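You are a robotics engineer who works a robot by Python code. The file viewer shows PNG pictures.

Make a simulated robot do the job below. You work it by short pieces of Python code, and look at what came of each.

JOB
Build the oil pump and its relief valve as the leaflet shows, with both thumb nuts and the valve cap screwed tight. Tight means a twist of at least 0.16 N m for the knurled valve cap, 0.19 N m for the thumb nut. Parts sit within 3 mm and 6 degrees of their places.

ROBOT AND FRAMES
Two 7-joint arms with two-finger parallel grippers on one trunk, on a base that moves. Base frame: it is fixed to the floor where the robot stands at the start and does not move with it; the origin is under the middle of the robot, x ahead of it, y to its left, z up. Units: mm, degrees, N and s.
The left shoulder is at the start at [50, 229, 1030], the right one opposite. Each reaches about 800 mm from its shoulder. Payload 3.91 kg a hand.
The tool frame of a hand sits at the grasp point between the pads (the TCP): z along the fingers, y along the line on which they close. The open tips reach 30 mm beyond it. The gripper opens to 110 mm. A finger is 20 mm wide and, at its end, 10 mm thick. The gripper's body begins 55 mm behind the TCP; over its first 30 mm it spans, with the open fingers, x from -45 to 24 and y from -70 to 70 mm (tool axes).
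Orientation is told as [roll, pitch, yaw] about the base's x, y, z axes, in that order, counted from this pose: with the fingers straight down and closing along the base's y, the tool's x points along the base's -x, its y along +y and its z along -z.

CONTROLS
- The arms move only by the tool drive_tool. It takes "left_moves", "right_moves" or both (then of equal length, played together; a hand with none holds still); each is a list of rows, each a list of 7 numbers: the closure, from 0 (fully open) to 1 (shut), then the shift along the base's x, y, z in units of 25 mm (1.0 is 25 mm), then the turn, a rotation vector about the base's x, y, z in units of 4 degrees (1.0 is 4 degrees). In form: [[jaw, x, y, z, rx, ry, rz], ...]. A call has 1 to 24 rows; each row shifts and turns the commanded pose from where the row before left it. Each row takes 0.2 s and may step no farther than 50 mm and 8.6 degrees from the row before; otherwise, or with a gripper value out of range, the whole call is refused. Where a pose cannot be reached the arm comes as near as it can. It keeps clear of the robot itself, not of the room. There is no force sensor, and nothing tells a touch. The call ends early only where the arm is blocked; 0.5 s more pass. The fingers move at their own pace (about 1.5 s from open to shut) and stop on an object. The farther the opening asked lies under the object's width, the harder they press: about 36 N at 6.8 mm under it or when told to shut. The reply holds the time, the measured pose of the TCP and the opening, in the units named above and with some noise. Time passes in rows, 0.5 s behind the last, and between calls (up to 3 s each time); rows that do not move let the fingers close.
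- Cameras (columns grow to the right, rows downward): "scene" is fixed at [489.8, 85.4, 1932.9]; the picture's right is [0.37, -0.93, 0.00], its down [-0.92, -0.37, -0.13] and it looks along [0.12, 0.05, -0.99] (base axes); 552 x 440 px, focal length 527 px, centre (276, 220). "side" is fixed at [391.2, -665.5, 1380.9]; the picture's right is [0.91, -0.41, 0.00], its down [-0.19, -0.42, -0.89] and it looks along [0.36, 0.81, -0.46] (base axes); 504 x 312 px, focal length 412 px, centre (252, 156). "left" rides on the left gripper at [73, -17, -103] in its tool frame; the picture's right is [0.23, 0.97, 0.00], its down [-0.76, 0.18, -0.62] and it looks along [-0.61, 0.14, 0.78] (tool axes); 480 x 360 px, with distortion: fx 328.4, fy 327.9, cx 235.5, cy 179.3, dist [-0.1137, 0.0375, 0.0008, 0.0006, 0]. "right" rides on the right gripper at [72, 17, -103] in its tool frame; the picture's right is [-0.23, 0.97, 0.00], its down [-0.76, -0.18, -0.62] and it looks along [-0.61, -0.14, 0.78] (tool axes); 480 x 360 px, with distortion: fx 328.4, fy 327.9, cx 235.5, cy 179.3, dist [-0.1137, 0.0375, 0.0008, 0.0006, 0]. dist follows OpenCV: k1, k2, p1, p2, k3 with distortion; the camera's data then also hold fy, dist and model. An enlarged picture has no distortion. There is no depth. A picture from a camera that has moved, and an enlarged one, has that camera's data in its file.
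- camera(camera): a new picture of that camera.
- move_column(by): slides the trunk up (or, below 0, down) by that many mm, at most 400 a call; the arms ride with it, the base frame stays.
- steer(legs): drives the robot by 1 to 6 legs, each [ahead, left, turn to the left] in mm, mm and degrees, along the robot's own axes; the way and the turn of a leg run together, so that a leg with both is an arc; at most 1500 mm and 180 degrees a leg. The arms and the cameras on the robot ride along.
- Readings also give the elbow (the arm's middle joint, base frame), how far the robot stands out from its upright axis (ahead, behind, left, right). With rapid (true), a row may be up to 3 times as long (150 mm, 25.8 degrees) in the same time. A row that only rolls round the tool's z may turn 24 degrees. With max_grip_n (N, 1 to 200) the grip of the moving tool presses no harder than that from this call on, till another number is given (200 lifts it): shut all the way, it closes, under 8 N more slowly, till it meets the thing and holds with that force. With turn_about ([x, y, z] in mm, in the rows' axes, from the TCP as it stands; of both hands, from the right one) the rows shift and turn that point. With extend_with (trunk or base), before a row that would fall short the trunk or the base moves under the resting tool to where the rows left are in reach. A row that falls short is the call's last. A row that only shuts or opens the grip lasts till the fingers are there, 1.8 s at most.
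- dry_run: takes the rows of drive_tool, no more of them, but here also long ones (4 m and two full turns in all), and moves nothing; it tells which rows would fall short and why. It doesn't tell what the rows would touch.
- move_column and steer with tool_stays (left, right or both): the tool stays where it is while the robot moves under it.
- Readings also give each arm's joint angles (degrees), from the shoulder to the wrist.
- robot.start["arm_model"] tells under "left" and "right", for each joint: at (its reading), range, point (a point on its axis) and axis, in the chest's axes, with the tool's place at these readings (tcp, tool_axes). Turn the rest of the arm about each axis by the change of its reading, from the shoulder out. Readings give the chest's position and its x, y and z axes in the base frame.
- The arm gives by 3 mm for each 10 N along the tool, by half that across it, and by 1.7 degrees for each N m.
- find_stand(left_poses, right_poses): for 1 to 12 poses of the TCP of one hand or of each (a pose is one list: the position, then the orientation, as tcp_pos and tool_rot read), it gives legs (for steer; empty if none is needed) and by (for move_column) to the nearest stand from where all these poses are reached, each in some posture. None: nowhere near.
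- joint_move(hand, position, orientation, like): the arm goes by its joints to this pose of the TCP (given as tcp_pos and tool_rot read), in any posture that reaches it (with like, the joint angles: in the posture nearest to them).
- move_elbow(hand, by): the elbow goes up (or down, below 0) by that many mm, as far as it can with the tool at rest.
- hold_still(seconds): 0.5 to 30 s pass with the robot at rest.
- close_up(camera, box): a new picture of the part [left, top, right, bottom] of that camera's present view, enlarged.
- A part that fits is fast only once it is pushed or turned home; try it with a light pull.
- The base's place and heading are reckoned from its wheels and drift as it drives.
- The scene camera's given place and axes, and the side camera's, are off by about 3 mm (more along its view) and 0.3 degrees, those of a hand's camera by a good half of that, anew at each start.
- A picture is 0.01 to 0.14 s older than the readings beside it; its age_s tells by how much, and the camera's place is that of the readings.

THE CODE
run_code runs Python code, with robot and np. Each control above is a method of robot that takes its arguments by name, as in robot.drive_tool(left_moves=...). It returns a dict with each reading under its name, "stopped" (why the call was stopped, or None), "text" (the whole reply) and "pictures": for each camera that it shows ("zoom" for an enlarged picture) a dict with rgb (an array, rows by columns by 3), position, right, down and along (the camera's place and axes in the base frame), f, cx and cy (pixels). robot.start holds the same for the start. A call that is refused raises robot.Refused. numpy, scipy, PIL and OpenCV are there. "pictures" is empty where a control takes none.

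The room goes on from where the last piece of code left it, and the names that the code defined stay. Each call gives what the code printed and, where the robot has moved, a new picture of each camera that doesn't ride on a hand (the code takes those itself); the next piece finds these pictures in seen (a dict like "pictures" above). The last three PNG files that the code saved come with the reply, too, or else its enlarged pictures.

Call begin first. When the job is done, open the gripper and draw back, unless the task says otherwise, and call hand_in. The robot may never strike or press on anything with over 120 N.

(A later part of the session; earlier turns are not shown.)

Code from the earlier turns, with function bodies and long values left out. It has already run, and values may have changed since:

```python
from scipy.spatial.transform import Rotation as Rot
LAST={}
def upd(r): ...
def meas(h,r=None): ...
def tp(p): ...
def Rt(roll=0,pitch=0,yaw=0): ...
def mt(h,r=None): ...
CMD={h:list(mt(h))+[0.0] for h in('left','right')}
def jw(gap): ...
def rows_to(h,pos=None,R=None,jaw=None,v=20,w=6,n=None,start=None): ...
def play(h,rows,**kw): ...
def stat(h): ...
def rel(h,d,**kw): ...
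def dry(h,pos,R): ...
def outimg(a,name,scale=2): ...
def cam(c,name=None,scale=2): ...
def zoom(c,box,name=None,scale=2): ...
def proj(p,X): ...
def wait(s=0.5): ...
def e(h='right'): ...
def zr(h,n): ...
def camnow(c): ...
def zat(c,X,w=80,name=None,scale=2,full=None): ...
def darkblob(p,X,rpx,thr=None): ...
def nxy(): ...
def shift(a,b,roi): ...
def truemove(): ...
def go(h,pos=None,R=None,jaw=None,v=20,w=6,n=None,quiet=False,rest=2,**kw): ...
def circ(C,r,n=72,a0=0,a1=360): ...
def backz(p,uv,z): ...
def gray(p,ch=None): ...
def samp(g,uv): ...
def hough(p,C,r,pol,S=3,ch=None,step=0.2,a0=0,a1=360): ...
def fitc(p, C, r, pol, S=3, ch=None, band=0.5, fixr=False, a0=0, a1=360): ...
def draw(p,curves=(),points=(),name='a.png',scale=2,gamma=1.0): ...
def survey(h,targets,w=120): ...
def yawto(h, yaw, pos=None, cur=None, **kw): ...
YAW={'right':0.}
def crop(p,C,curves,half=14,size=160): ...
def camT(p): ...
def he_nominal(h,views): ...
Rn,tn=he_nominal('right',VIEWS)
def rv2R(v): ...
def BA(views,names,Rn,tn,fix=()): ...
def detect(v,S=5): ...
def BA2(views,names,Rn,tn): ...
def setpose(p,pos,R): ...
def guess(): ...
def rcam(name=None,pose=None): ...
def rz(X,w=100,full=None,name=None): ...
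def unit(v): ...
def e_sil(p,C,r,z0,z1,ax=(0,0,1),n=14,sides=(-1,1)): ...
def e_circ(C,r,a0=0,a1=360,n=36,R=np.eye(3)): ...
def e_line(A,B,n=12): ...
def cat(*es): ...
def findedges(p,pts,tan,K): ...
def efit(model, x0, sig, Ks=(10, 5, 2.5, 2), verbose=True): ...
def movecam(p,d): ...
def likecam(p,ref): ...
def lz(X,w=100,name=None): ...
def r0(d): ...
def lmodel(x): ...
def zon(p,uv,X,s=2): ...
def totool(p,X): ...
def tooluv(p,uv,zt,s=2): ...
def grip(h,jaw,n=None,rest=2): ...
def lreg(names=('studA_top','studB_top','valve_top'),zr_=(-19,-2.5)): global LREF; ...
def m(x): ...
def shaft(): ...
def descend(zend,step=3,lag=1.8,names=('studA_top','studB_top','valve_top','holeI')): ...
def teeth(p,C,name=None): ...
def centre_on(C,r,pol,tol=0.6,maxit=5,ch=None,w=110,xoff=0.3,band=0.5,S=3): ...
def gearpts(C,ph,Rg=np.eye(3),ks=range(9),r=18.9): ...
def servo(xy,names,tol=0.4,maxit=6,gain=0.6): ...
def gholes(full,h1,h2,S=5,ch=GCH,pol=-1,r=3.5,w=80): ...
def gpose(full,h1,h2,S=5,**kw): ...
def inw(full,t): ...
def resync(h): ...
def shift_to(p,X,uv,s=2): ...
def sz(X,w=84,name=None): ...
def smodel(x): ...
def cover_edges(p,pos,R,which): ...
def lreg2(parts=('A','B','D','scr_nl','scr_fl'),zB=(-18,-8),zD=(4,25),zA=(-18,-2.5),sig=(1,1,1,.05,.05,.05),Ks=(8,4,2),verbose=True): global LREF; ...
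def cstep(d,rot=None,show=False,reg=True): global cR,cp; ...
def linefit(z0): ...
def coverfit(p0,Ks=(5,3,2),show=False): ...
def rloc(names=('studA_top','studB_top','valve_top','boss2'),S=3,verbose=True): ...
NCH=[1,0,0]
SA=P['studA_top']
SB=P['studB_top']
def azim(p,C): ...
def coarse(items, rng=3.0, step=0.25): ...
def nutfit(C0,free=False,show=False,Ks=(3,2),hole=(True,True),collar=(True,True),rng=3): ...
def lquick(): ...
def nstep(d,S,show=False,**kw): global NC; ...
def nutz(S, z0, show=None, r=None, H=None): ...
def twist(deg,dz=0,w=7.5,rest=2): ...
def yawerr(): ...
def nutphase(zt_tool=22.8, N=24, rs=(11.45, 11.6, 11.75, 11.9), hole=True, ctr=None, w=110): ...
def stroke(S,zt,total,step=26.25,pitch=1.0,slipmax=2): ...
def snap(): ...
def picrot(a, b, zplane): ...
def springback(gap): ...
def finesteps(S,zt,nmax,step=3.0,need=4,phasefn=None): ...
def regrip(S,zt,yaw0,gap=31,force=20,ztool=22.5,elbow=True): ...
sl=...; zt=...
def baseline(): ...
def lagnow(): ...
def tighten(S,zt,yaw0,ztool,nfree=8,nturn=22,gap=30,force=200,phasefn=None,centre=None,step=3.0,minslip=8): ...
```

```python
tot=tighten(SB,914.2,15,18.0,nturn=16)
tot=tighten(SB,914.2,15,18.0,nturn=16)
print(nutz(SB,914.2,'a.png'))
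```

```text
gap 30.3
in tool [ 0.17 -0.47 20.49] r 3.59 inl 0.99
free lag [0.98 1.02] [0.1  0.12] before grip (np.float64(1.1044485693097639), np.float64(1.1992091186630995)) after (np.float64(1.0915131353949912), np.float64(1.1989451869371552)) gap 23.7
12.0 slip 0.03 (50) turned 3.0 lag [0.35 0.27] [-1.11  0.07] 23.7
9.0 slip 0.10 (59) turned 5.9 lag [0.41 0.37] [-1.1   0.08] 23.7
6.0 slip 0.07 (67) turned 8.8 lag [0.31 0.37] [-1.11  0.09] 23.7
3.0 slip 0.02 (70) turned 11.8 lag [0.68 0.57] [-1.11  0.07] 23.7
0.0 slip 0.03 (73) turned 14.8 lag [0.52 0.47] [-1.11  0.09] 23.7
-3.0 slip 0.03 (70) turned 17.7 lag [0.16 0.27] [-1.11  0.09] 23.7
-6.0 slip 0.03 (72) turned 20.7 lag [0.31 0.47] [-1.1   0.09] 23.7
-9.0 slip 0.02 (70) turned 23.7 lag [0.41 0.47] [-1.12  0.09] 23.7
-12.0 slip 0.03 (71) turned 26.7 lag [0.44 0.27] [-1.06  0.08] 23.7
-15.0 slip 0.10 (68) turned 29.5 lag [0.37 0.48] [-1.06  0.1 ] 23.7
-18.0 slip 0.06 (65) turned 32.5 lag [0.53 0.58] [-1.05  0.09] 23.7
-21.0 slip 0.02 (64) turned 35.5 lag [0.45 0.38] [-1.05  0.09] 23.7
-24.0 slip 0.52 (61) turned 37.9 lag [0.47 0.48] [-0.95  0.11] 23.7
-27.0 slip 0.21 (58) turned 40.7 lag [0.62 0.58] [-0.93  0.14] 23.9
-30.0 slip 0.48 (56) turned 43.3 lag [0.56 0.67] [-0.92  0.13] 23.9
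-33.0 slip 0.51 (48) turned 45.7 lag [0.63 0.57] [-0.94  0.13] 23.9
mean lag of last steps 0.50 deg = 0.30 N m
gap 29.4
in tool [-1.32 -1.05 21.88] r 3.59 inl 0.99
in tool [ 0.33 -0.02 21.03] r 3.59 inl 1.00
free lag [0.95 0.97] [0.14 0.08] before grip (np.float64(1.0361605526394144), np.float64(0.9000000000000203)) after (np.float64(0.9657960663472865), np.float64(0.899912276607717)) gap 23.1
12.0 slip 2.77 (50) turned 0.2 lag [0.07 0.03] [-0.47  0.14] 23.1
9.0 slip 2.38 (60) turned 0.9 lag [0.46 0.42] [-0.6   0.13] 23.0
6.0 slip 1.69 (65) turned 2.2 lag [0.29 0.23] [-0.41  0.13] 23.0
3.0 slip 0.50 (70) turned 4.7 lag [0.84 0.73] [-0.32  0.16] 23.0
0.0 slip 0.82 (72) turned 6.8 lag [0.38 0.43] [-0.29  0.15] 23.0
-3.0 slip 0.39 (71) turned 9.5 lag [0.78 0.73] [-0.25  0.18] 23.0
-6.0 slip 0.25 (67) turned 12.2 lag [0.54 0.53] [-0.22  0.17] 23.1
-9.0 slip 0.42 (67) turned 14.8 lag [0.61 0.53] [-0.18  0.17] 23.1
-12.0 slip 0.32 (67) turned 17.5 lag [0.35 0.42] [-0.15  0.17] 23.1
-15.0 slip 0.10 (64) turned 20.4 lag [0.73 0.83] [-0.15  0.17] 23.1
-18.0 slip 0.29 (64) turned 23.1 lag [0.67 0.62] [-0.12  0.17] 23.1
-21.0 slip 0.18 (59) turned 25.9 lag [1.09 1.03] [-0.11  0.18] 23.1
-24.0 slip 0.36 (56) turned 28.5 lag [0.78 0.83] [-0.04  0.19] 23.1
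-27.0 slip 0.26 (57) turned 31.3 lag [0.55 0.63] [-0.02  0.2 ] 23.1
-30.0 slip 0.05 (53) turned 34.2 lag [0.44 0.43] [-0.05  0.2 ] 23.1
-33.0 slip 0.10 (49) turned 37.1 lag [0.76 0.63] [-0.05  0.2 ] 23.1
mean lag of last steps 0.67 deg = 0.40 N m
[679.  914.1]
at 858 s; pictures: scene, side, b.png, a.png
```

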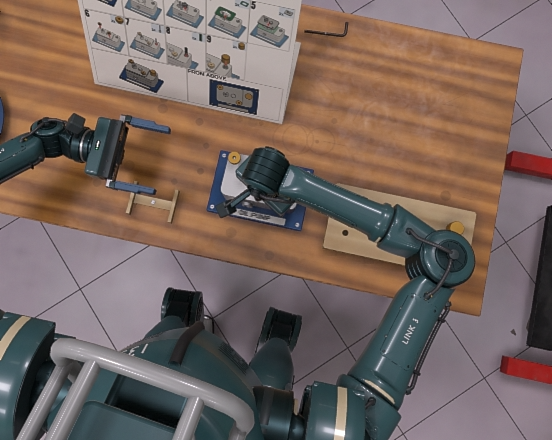

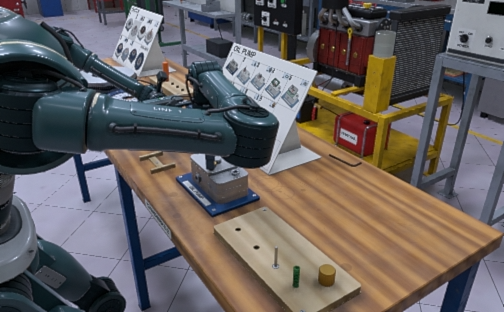

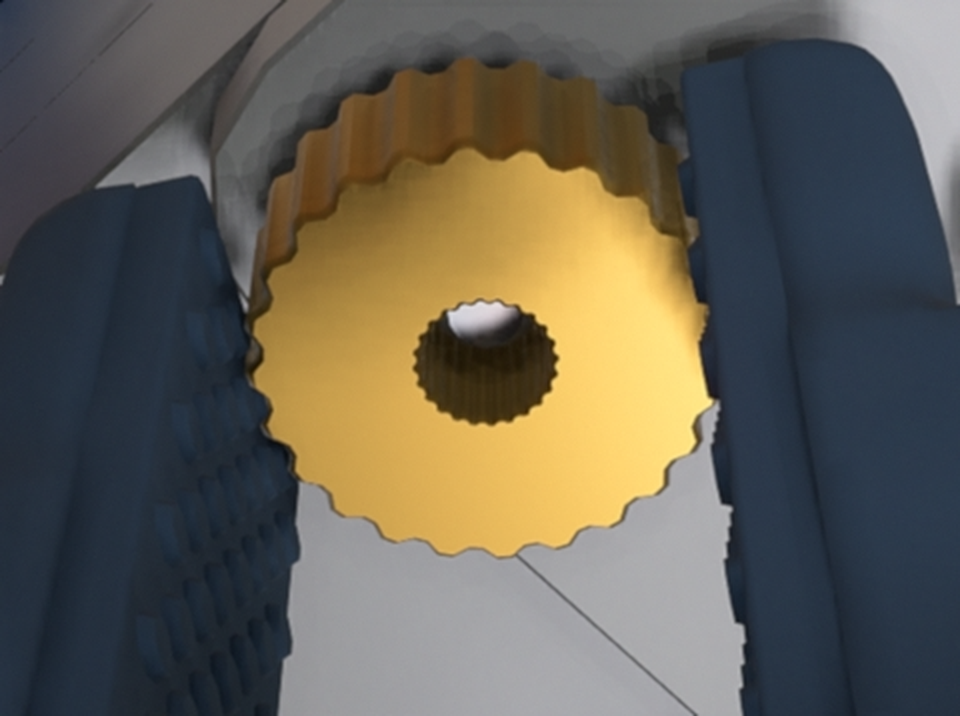

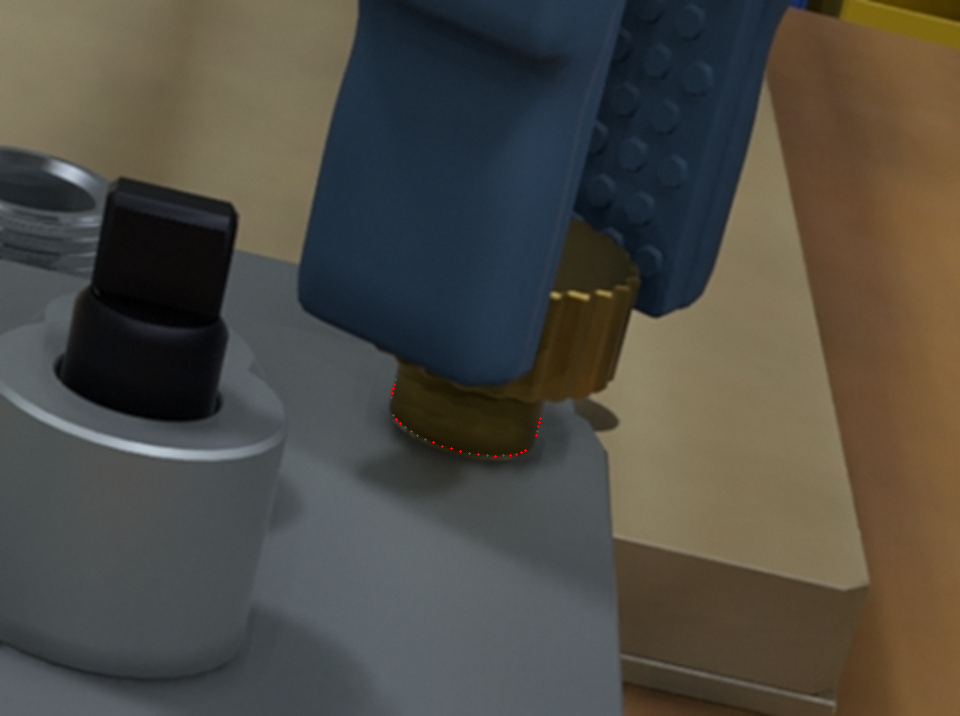

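```python
grip('right',jw(30),rest=2);rel('right',[0,0,18],v=4,quiet=True);rel('right',[0,0,25],v=10,quiet=True)
yawto('right',30,[SA[0]-3,SA[1]-1,975],quiet=True)
go('right',[SA[0]-3,SA[1]-1,948],v=6,quiet=True)
g,f=centre_on([SA[0],SA[1],913.7],3.6,0,ch=NCH,xoff=0.0,tol=0.8,maxit=3,S=4)
rel('right',[0,0,-14+0],v=4,quiet=True) if False else None
def tighten(S,zt,yaw0,ztool,nfree=8,nturn=22,gap=30,force=200,phasefn=None,centre=None,step=3.0,minslip=8,lift=True):
    phasefn=phasefn or nutphase
    if lift: grip('right',jw(gap),rest=2);rel('right',[0,0,14],v=4,quiet=True)
    twist(yaw0+nfree*step-YAW['right'],w=8.4)
    go('right',R=Rt(yaw=YAW['right']),quiet=True)
    fr=[]
    for i in range(nfree): twist(-step,0,w=1.5,rest=1);fr.append(lagnow())
    if not centre: centre_on([S[0],S[1],zt],3.6,0,ch=NCH,xoff=0.0,tol=1.0,maxit=3,S=4)
    go('right',[CMD['right'][0][0],CMD['right'][0][1],zt+ztool+0.8],v=3,quiet=True)
    if centre: centre()
    else: centre_on([S[0],S[1],zt],3.6,0,ch=NCH,xoff=0.0,tol=0.5,maxit=5)
    play('right',[[1.0,0,0,0,0,0,0]]*8,max_grip_n=force)
    base=np.mean(fr,0);print('free lag',base,np.std(fr,0),'after grip',np.array(lagnow()),'gap',LAST['right_finger_gap'])
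    ph=phasefn();ph0=ph[0];tot=0;run=0;log=[];out=[]
    for i in range(nturn):
        twist(-step,0,w=1.5,rest=1);lg=np.array(lagnow())-base;ph=phasefn();d=(ph0-ph[0]+2.25)%7.5-2.25;ph0=ph[0];tot+=step-d;log.append(lg.mean())
        out.append('%.1f/%.2f'%(d,lg.mean()))
        run=run+1 if d>0.6*step else 0
        if run>=minslip: break
    print('slip/lag',' '.join(out),'x',ph[2][:2])
    print('turned %.1f; mean lag of last steps %.2f deg = %.2f N m'%(tot,np.mean(log[-8:]),np.mean(log[-8:])/1.7))
    outimg(ph[3]['rgb'],'b.png');return tot,np.mean(log[-8:])/1.7
tot,Tq=tighten(SA,913.7,28,18.5,nturn=15,lift=False)
print(nutz(SA,913.6,'a.png'))
```

```text
gap 30.5
in tool [-0.23 -0.23 37.25] r 3.58 inl 0.93
in tool [-0.01  0.72 36.88] r 3.59 inl 0.96
in tool [-0.18  0.59 22.16] r 3.60 inl 1.00
in tool [-0.48  0.63 21.57] r 3.62 inl 0.97
in tool [-0.31 -0.34 21.84] r 3.62 inl 0.94
free lag [1.03 1.04] [0.16 0.12] after grip [1.23 1.2 ] gap 23.8
slip/lag 1.8/0.58 2.9/0.18 2.7/0.41 3.5/0.18 2.6/0.13 1.7/0.57 0.4/0.58 0.6/0.65 0.2/0.60 0.2/0.64 0.1/0.76 0.8/0.52 0.4/0.53 0.1/0.81 0.4/0.35 x [-0.07  0.13]
turned 26.8; mean lag of last steps 0.61 deg = 0.36 N m
[739.89 913.62]
at 890 s; pictures: scene, side, b.png, a.png
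```

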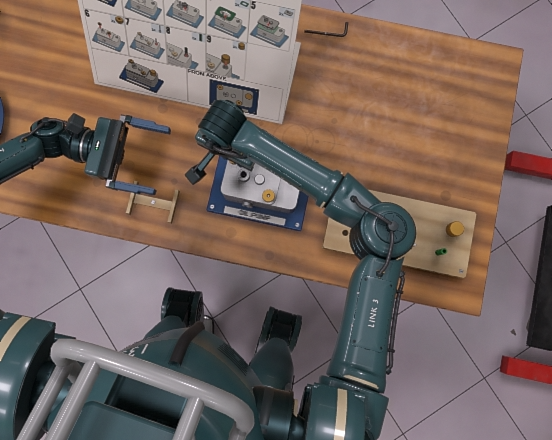

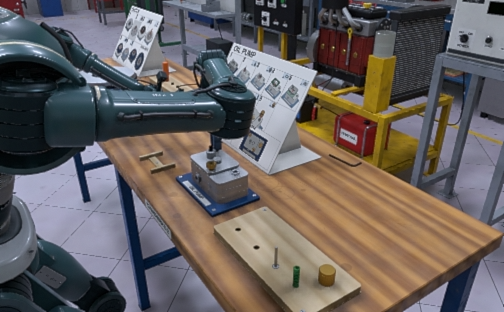

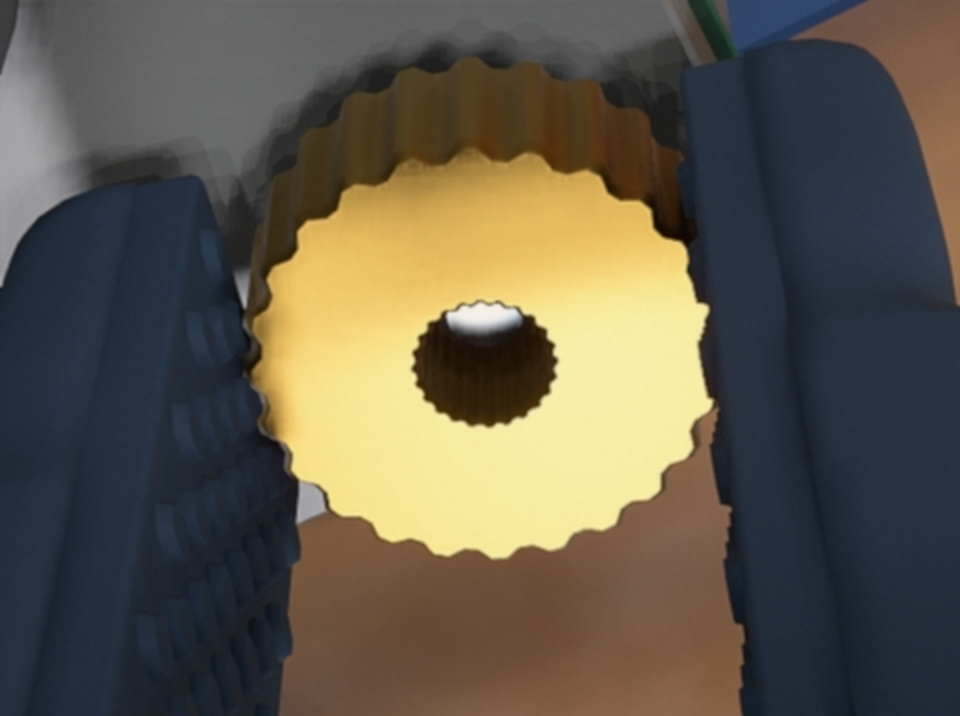

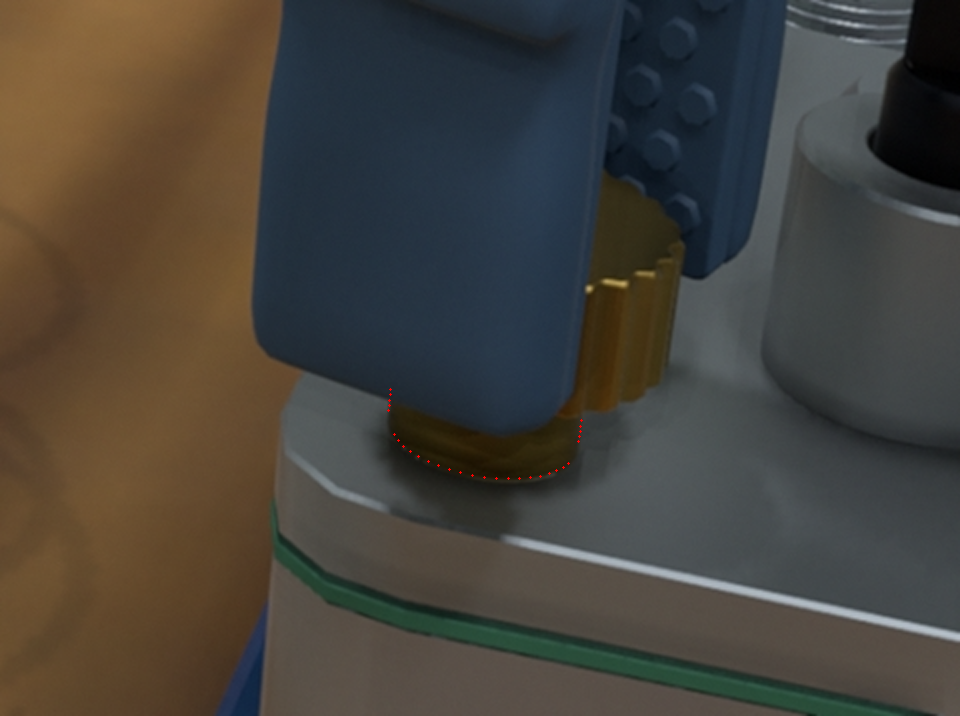

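```python
tot,Tq=tighten(SA,913.6,20,18.5,nturn=10)
grip('right',jw(30),rest=2);rel('right',[0,0,18],v=4,quiet=True);rel('right',[0,0,30],v=10,quiet=True)
yawto('right',0,[712,40,985],quiet=True)
print(yawerr())
# re-zero the tracked command on the true pose
ds=[];os_=[];ys=[]
for pos in ([715,30,975],[722,15,965],[705,40,980]):
    go('right',pos,quiet=True);full=rloc(('valve_top','boss2'),S=7);ds.append(full['pose'][0]-CMD['right'][0]);os_.append(mt('right')[0]-full['pose'][0]);ys.append(yawerr())
print(np.array(ds),np.array(os_),np.array(ys))
outimg(full['rgb'],'a.png')
```

```text
gap 30.6
in tool [ 0.57 -0.49 36.34] r 3.60 inl 0.99
in tool [ 1.32 -0.58 22.29] r 3.57 inl 0.96
in tool [ 0.12  0.34 22.34] r 3.58 inl 1.00
free lag [1.04 1.11] [0.11 0.14] after grip [0.99 1.  ] gap 23.5
slip/lag 2.5/0.35 2.2/0.45 0.8/0.57 1.3/0.32 0.3/0.62 0.1/0.22 0.0/0.56 0.4/0.51 0.3/0.56 0.6/0.53 x [-0.63  0.27]
turned 21.5; mean lag of last steps 0.49 deg = 0.29 N m
gap 30.4
[-0.1 -0.3  1. ]
rloc ['valve_top', 'boss2'] pos [716.07  30.05 979.49] vs cmd [1.07 0.05 4.49] cost 9.2
rloc ['valve_top', 'boss2'] pos [723.96  15.56 969.37] vs cmd [1.96 0.56 4.37] cost 8.5
rloc ['valve_top', 'boss2'] pos [706.99  39.47 984.38] vs cmd [ 1.99 -0.53  4.38] cost 5.6
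[[ 1.07  0.05  4.49]
 [ 1.96  0.56  4.37]
 [ 1.99 -0.53  4.38]] [[-0.09  0.88  1.81]
 [-0.16  1.58  2.83]
 [ 0.42  0.11  1.82]] [[-0.2 -0.2  1. ]
 [-0.2 -0.2  0.9]
 [-0.2 -0.3  0.9]]
at 921 s; pictures: scene, side, b.png, a.png
```

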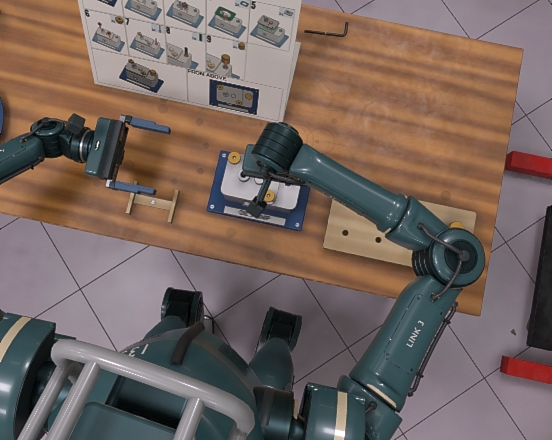

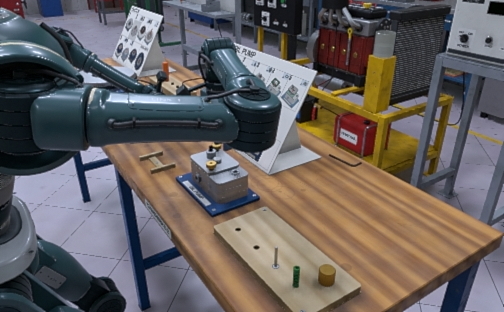

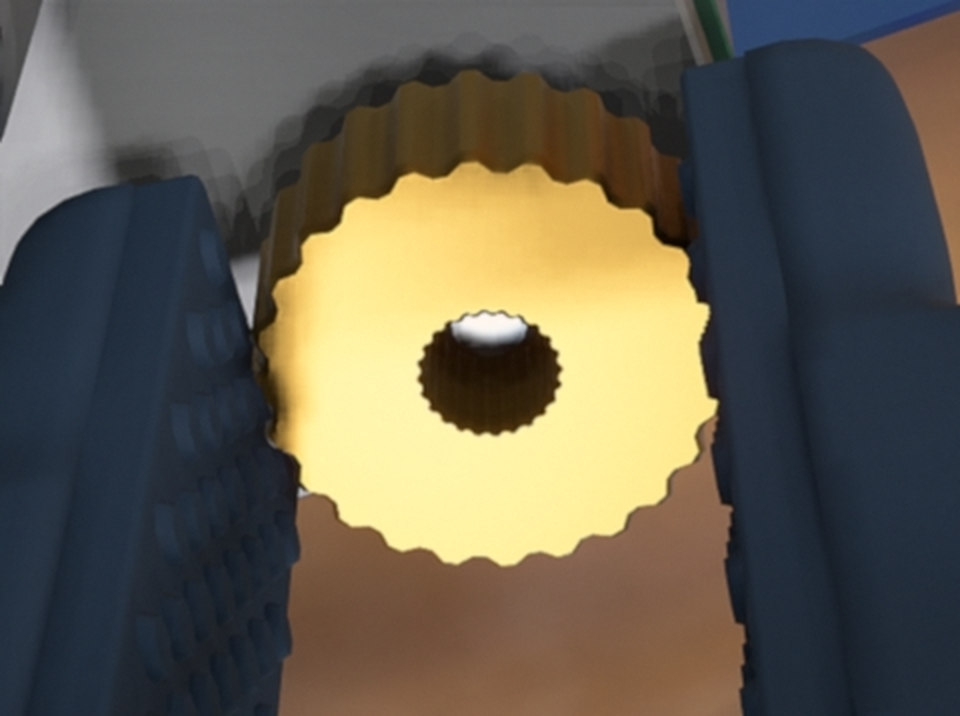

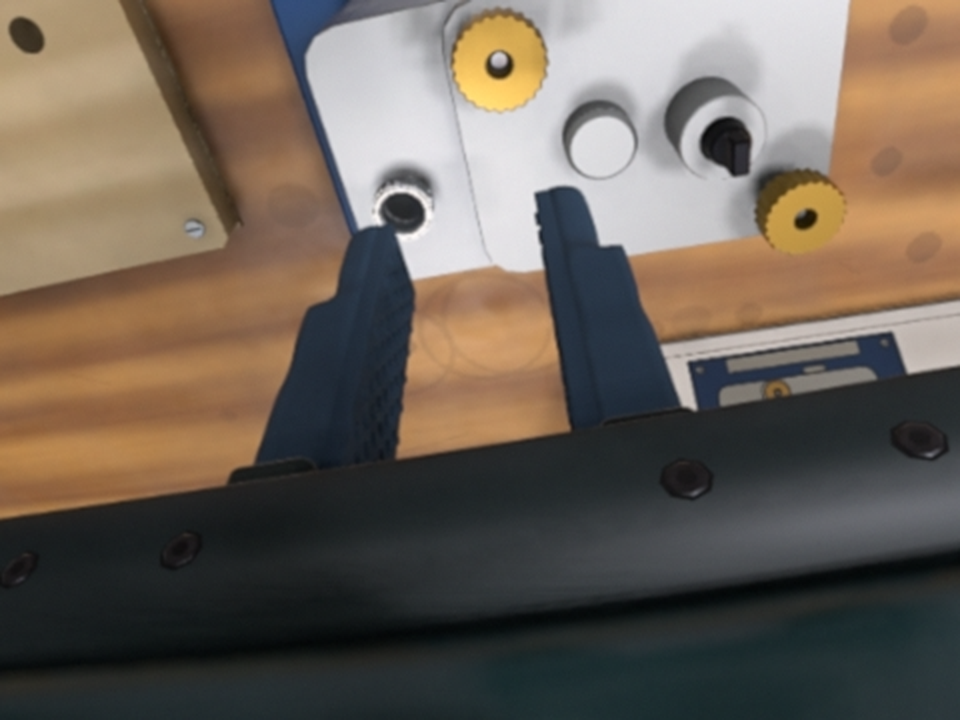

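```python
CMD['right'][0]=CMD['right'][0]+[1.7,0,4.6];CMD['right'][1]=rv2R([-0.2,-0.2,0.95])@CMD['right'][1];OFF=np.array([0.3,0.9,2.0])
go('right',[690,-100,985],Rt(),v=25,quiet=True)
go('right',[647,-252,945],jaw=jw(24),v=20)
full=rcam('a.png');g=rz([647,-252,862],110,full)
f=fitc(g,[647,-252,884.5],1.8,0,S=5,band=0.6);print(f)
f2=fitc(g,[647,-252,838.3],6.3,0,S=5,band=0.6);print(f2)
draw(g,[circ(f['C'],f['r']),circ(f2['C'],f2['r'])],name='b.png')
q=zoom('side',[250,240,334,292],'c.png')
```

```text
right pos [ 649.25 -250.89  949.2 ] rpy [0.2 0.  0. ] err [2.25 1.11 4.2 ] [0.2 0.  0. ] gap 24.3 q [72.7, 76.8, -78.5, 115.3, -95.8, 86.8, -141.9]
{'C': array([ 646.33, -251.41,  884.5 ]), 'r': np.float64(2.0068597548042377), 'uv': array([244.16, 243.22]), 'inl': 1.0, 'sc': np.float64(40.0)}
{'C': array([ 645.84, -251.22,  838.3 ]), 'r': np.float64(6.377098282863077), 'uv': array([243.73, 115.26]), 'inl': 0.4305555555555556, 'sc': np.float64(30.480458922804228)}
at 925 s; pictures: scene, side, a.png, b.png, c.png
```

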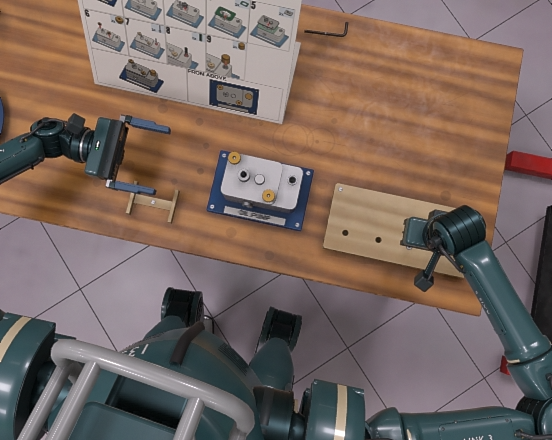

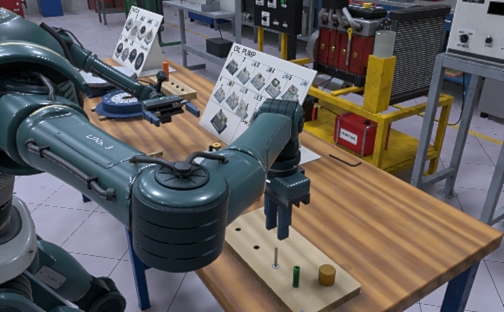

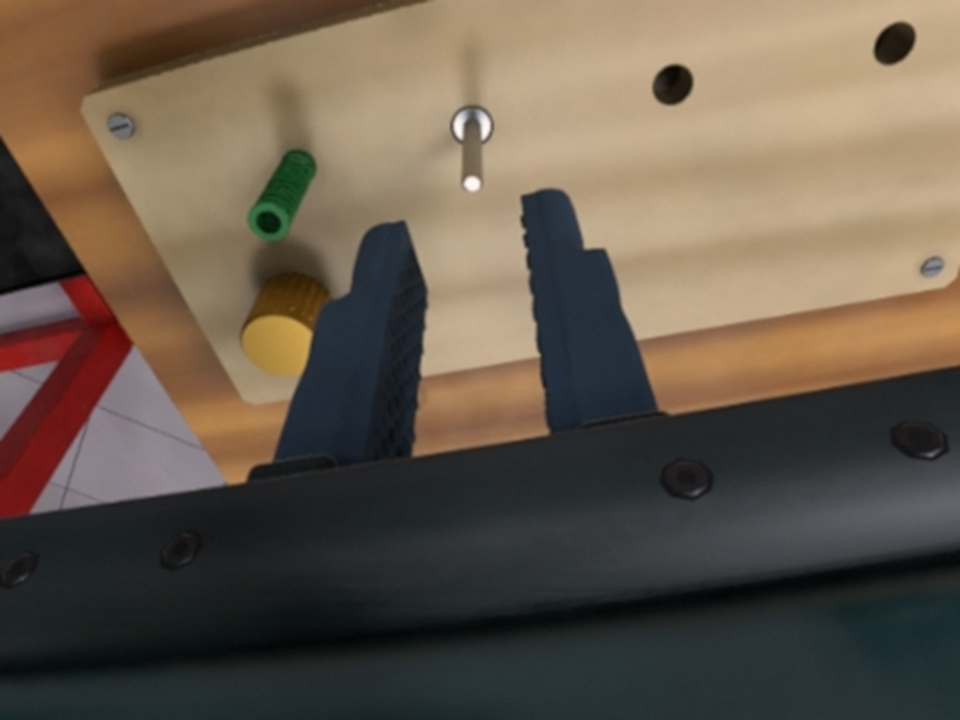

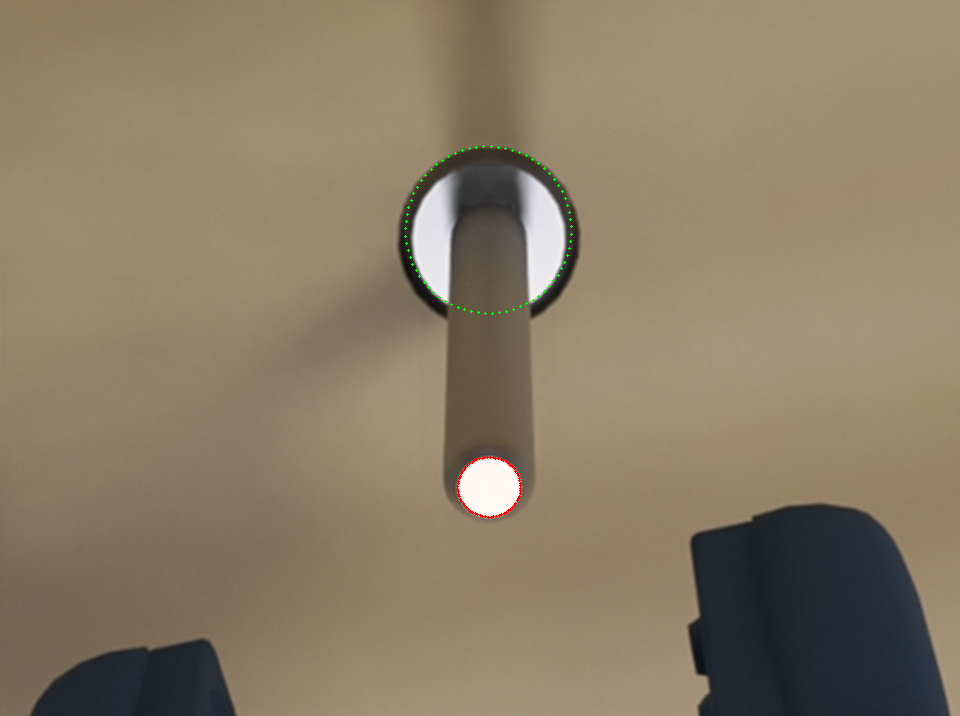

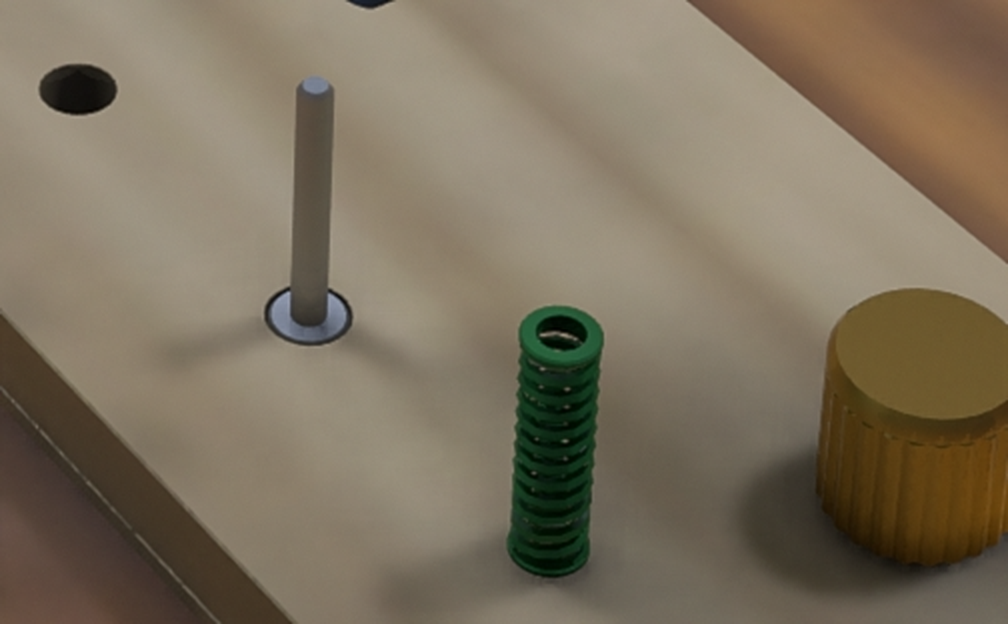

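```python
go('right',[645,-251.4,903],v=6,quiet=True)
g,f=centre_on([646.3,-251.4,884.5],2.0,0,xoff=0.0,tol=0.45,maxit=6,w=90)
grip('right',1.0,20,rest=4)
g=rz(f['C'],90);f=fitc(g,f['C'],2.0,0,S=2,band=0.4);print(totool(g,f['C']),f['r'],f['inl'])
rel('right',[0,0,22],v=2.5,quiet=True)
rel('right',[0,0,20],v=8,quiet=True)
full=rcam('a.png');q=zoom('side',[240,215,324,267],'c.png')
```

```text
in tool [-1.46 -0.16 19.62] r 2.00 inl 1.00
in tool [-0.27  1.03 19.4 ] r 1.99 inl 1.00
in tool [-0.5  -0.05 19.53] r 1.99 inl 1.00
gap 4.5
[-0.54  0.24 19.54] 1.996525529788247 0.5972222222222222
at 934 s; pictures: scene, side, a.png, c.png
```

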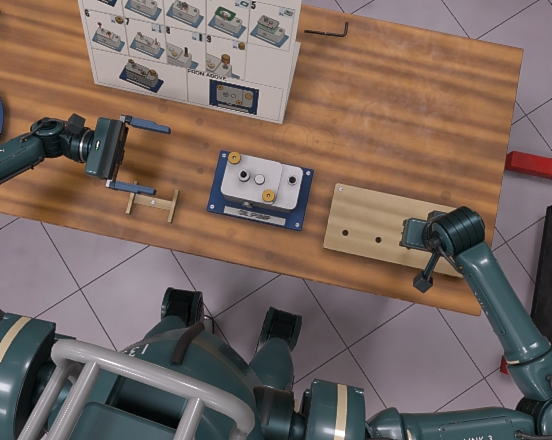

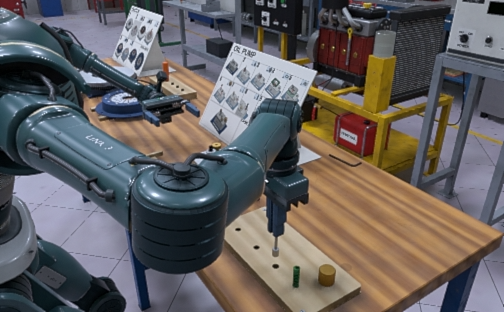

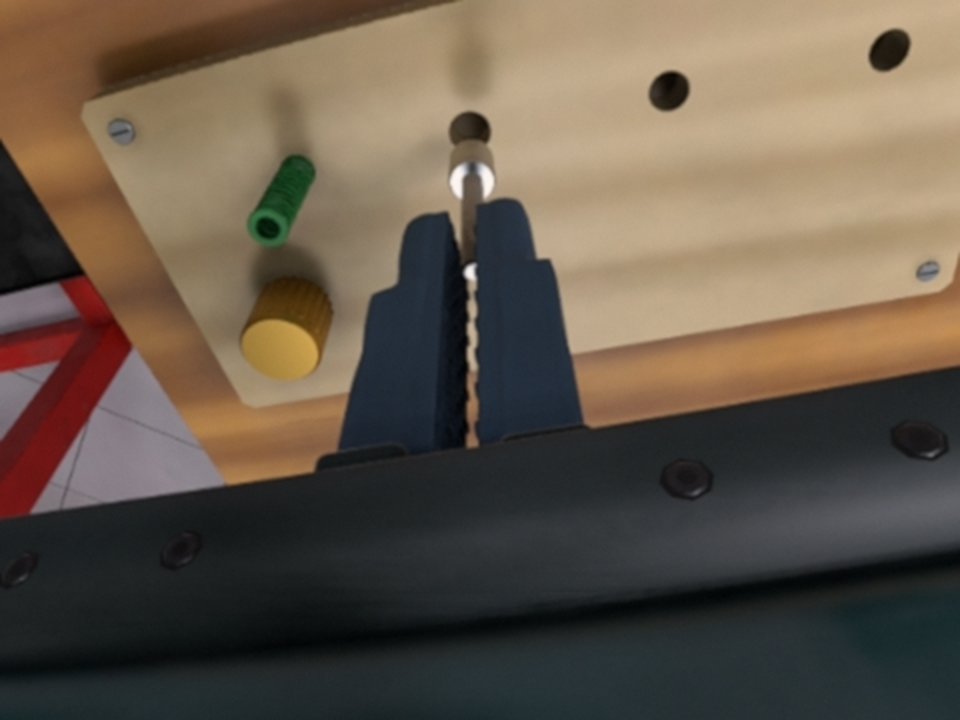

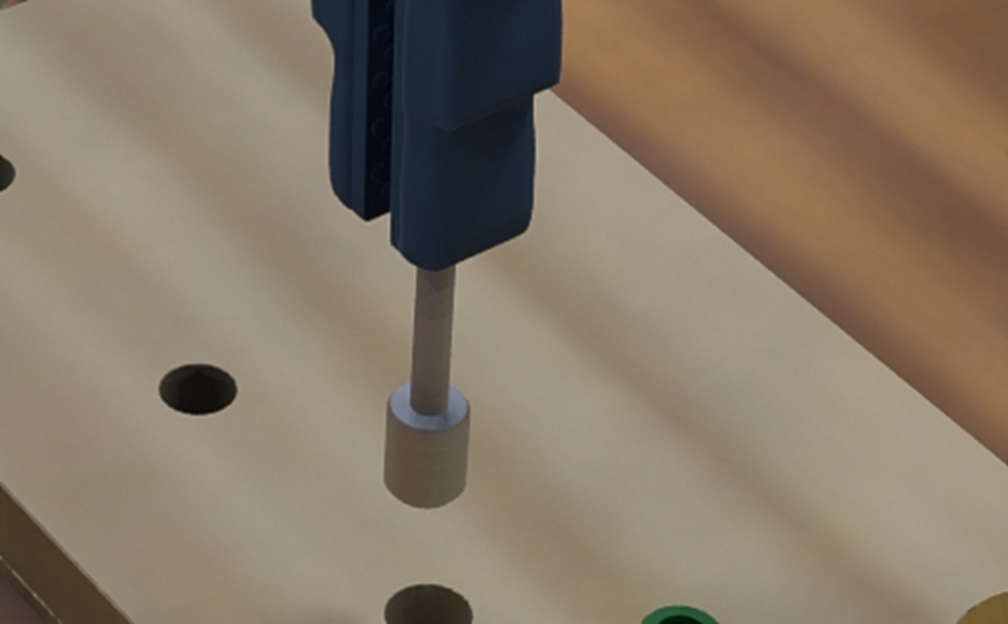

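```python
import inspect
full=rcam('a.png');cam('side','b.png');cam('scene','c.png')
```

```text
at 934 s; pictures: a.png, b.png, c.png
```

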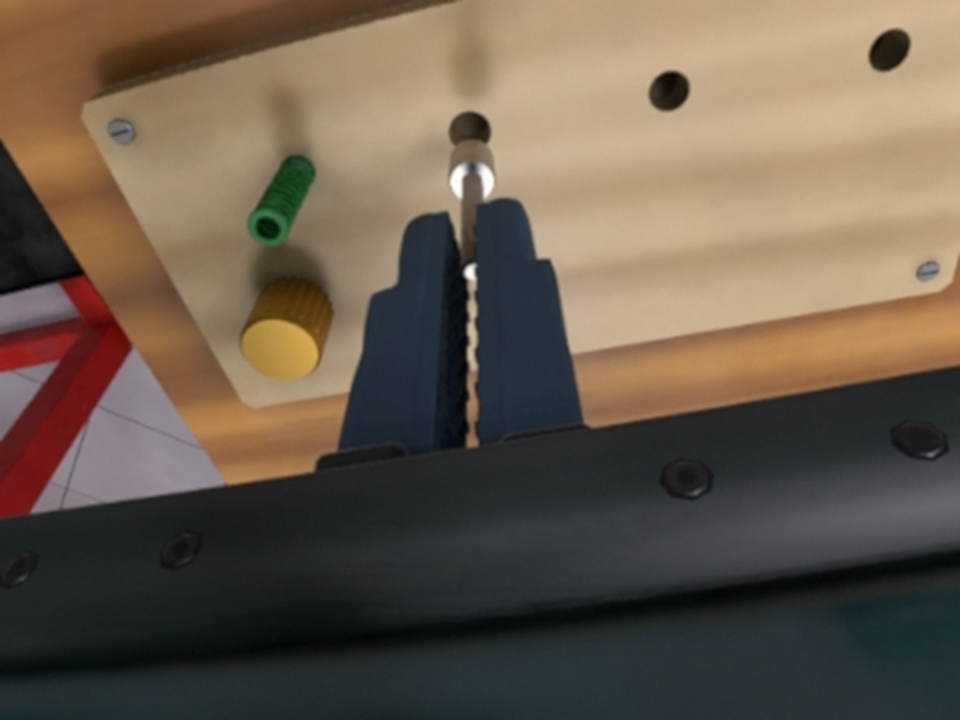

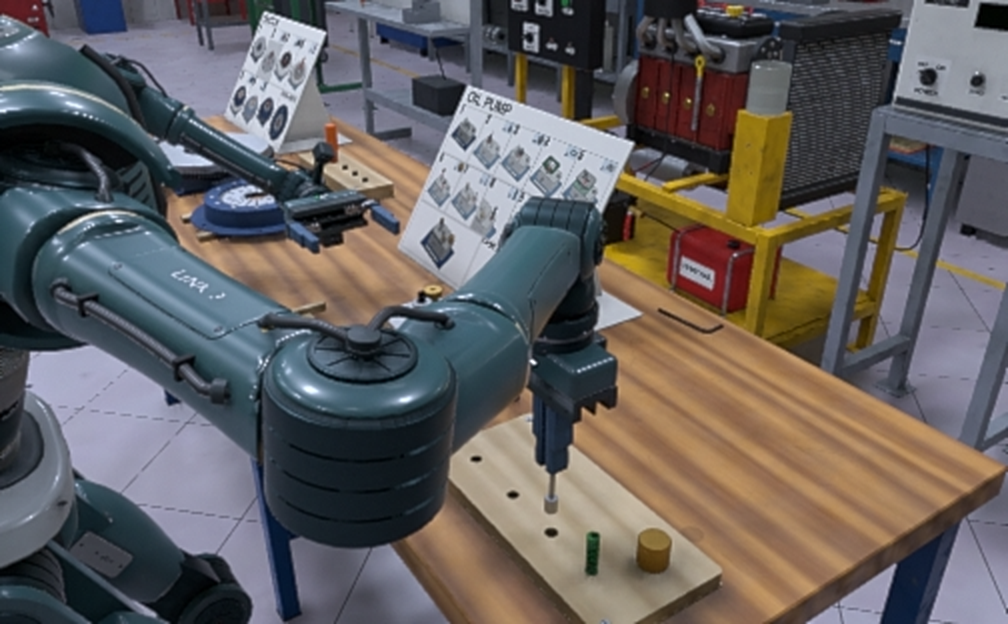

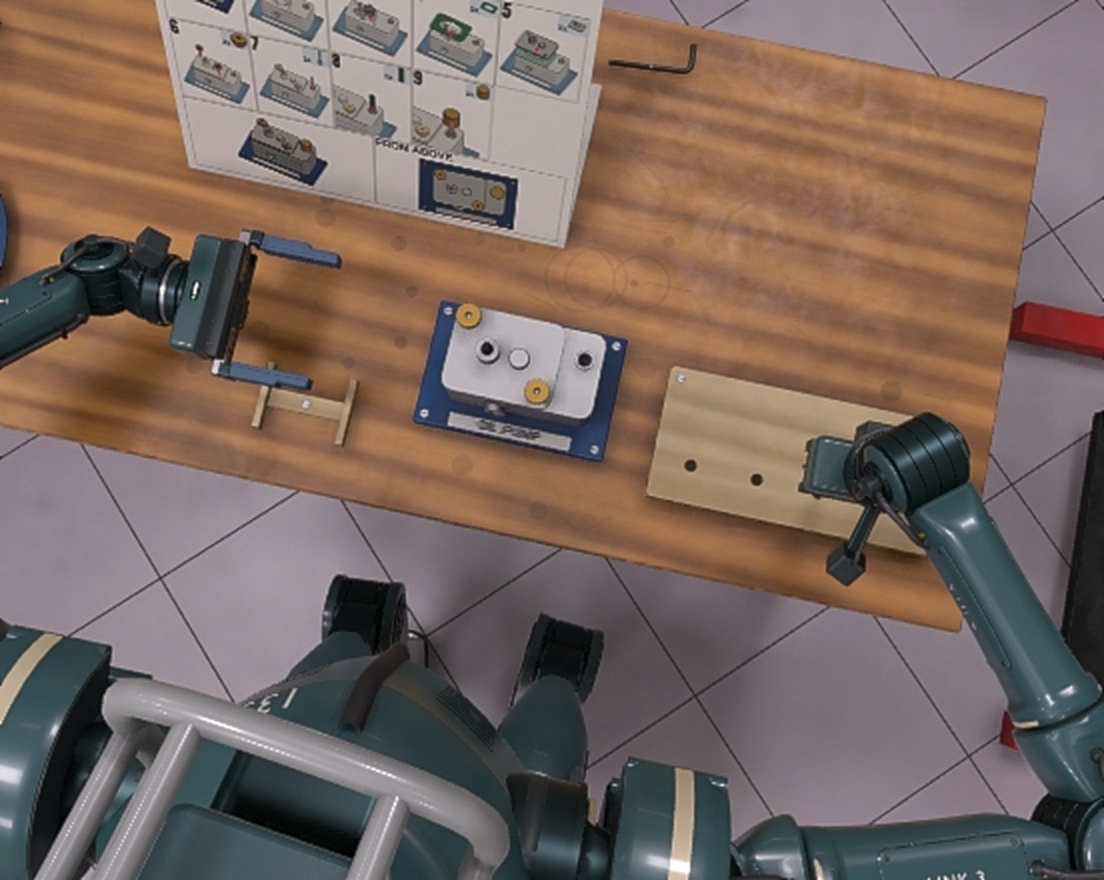

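```python
z1=zoom('scene',[115,5,255,115],'a.png',2)
z2=zoom('scene',[120,12,170,52+20],'b.png',2)
full=rcam();g=rz(inw(full,[0,0,60]),110,full,'c.png')
```

```text
at 934 s; pictures: a.png, b.png, c.png
```

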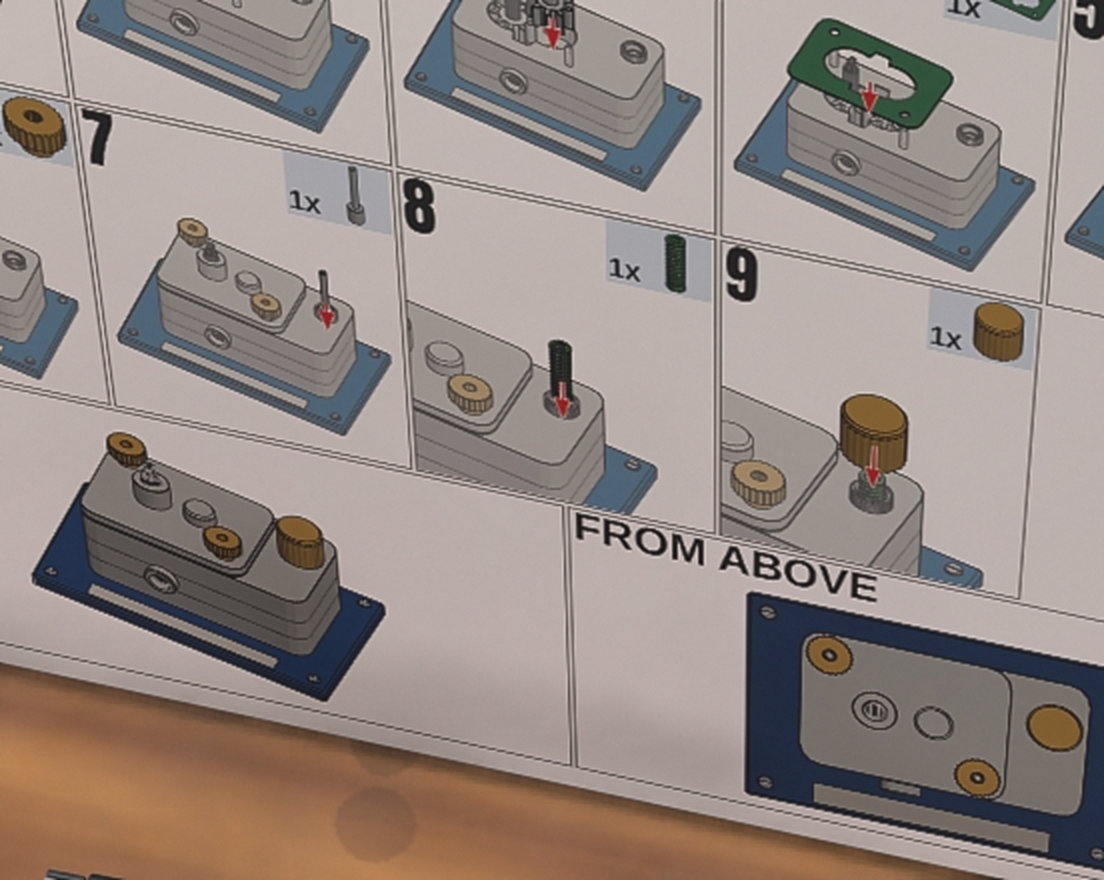

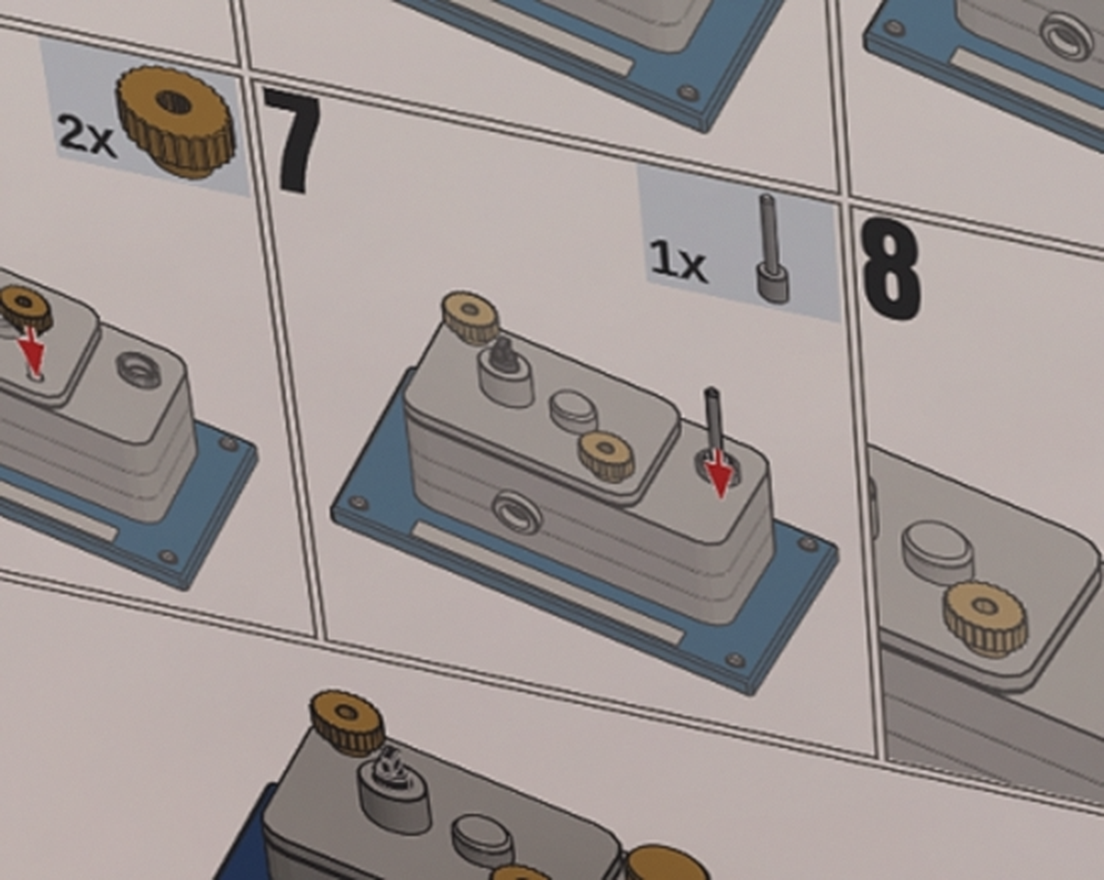

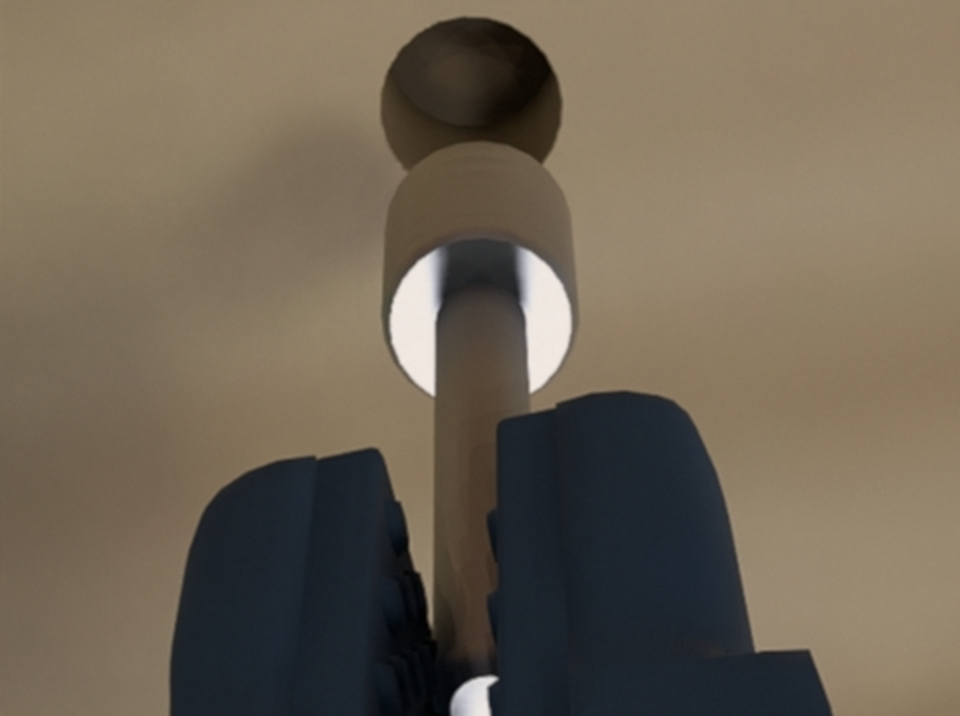

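```python
V=np.array([722.77,12.87,895.4])
go('right',[646.3,-250.75,1000],v=15,quiet=True)
go('right',[V[0],V[1],1000],v=20)
full=rloc(('valve_top','boss2'),S=4)
draw(full,[circ(V,9.95)],name='a.png')
cam('side','b.png');cam('left','c.png');print(LAST['right_elbow'])
```

```text
right pos [ 722.22   13.85 1004.3 ] rpy [ 0.2 -0.1 -0. ] err [-0.55  0.98  4.3 ] [ 0.2 -0.1  0. ] gap 4.5 q [83.7, 28.5, -78.8, 98.1, -94.4, 98.8, -111.6]
rloc ['valve_top', 'boss2'] pos [ 721.11   12.86 1000.45] vs cmd [-1.66 -0.01  0.45] cost 5.0
[628.6, -151.5, 1149.8]
at 939 s; pictures: scene, side, a.png, b.png, c.png
```

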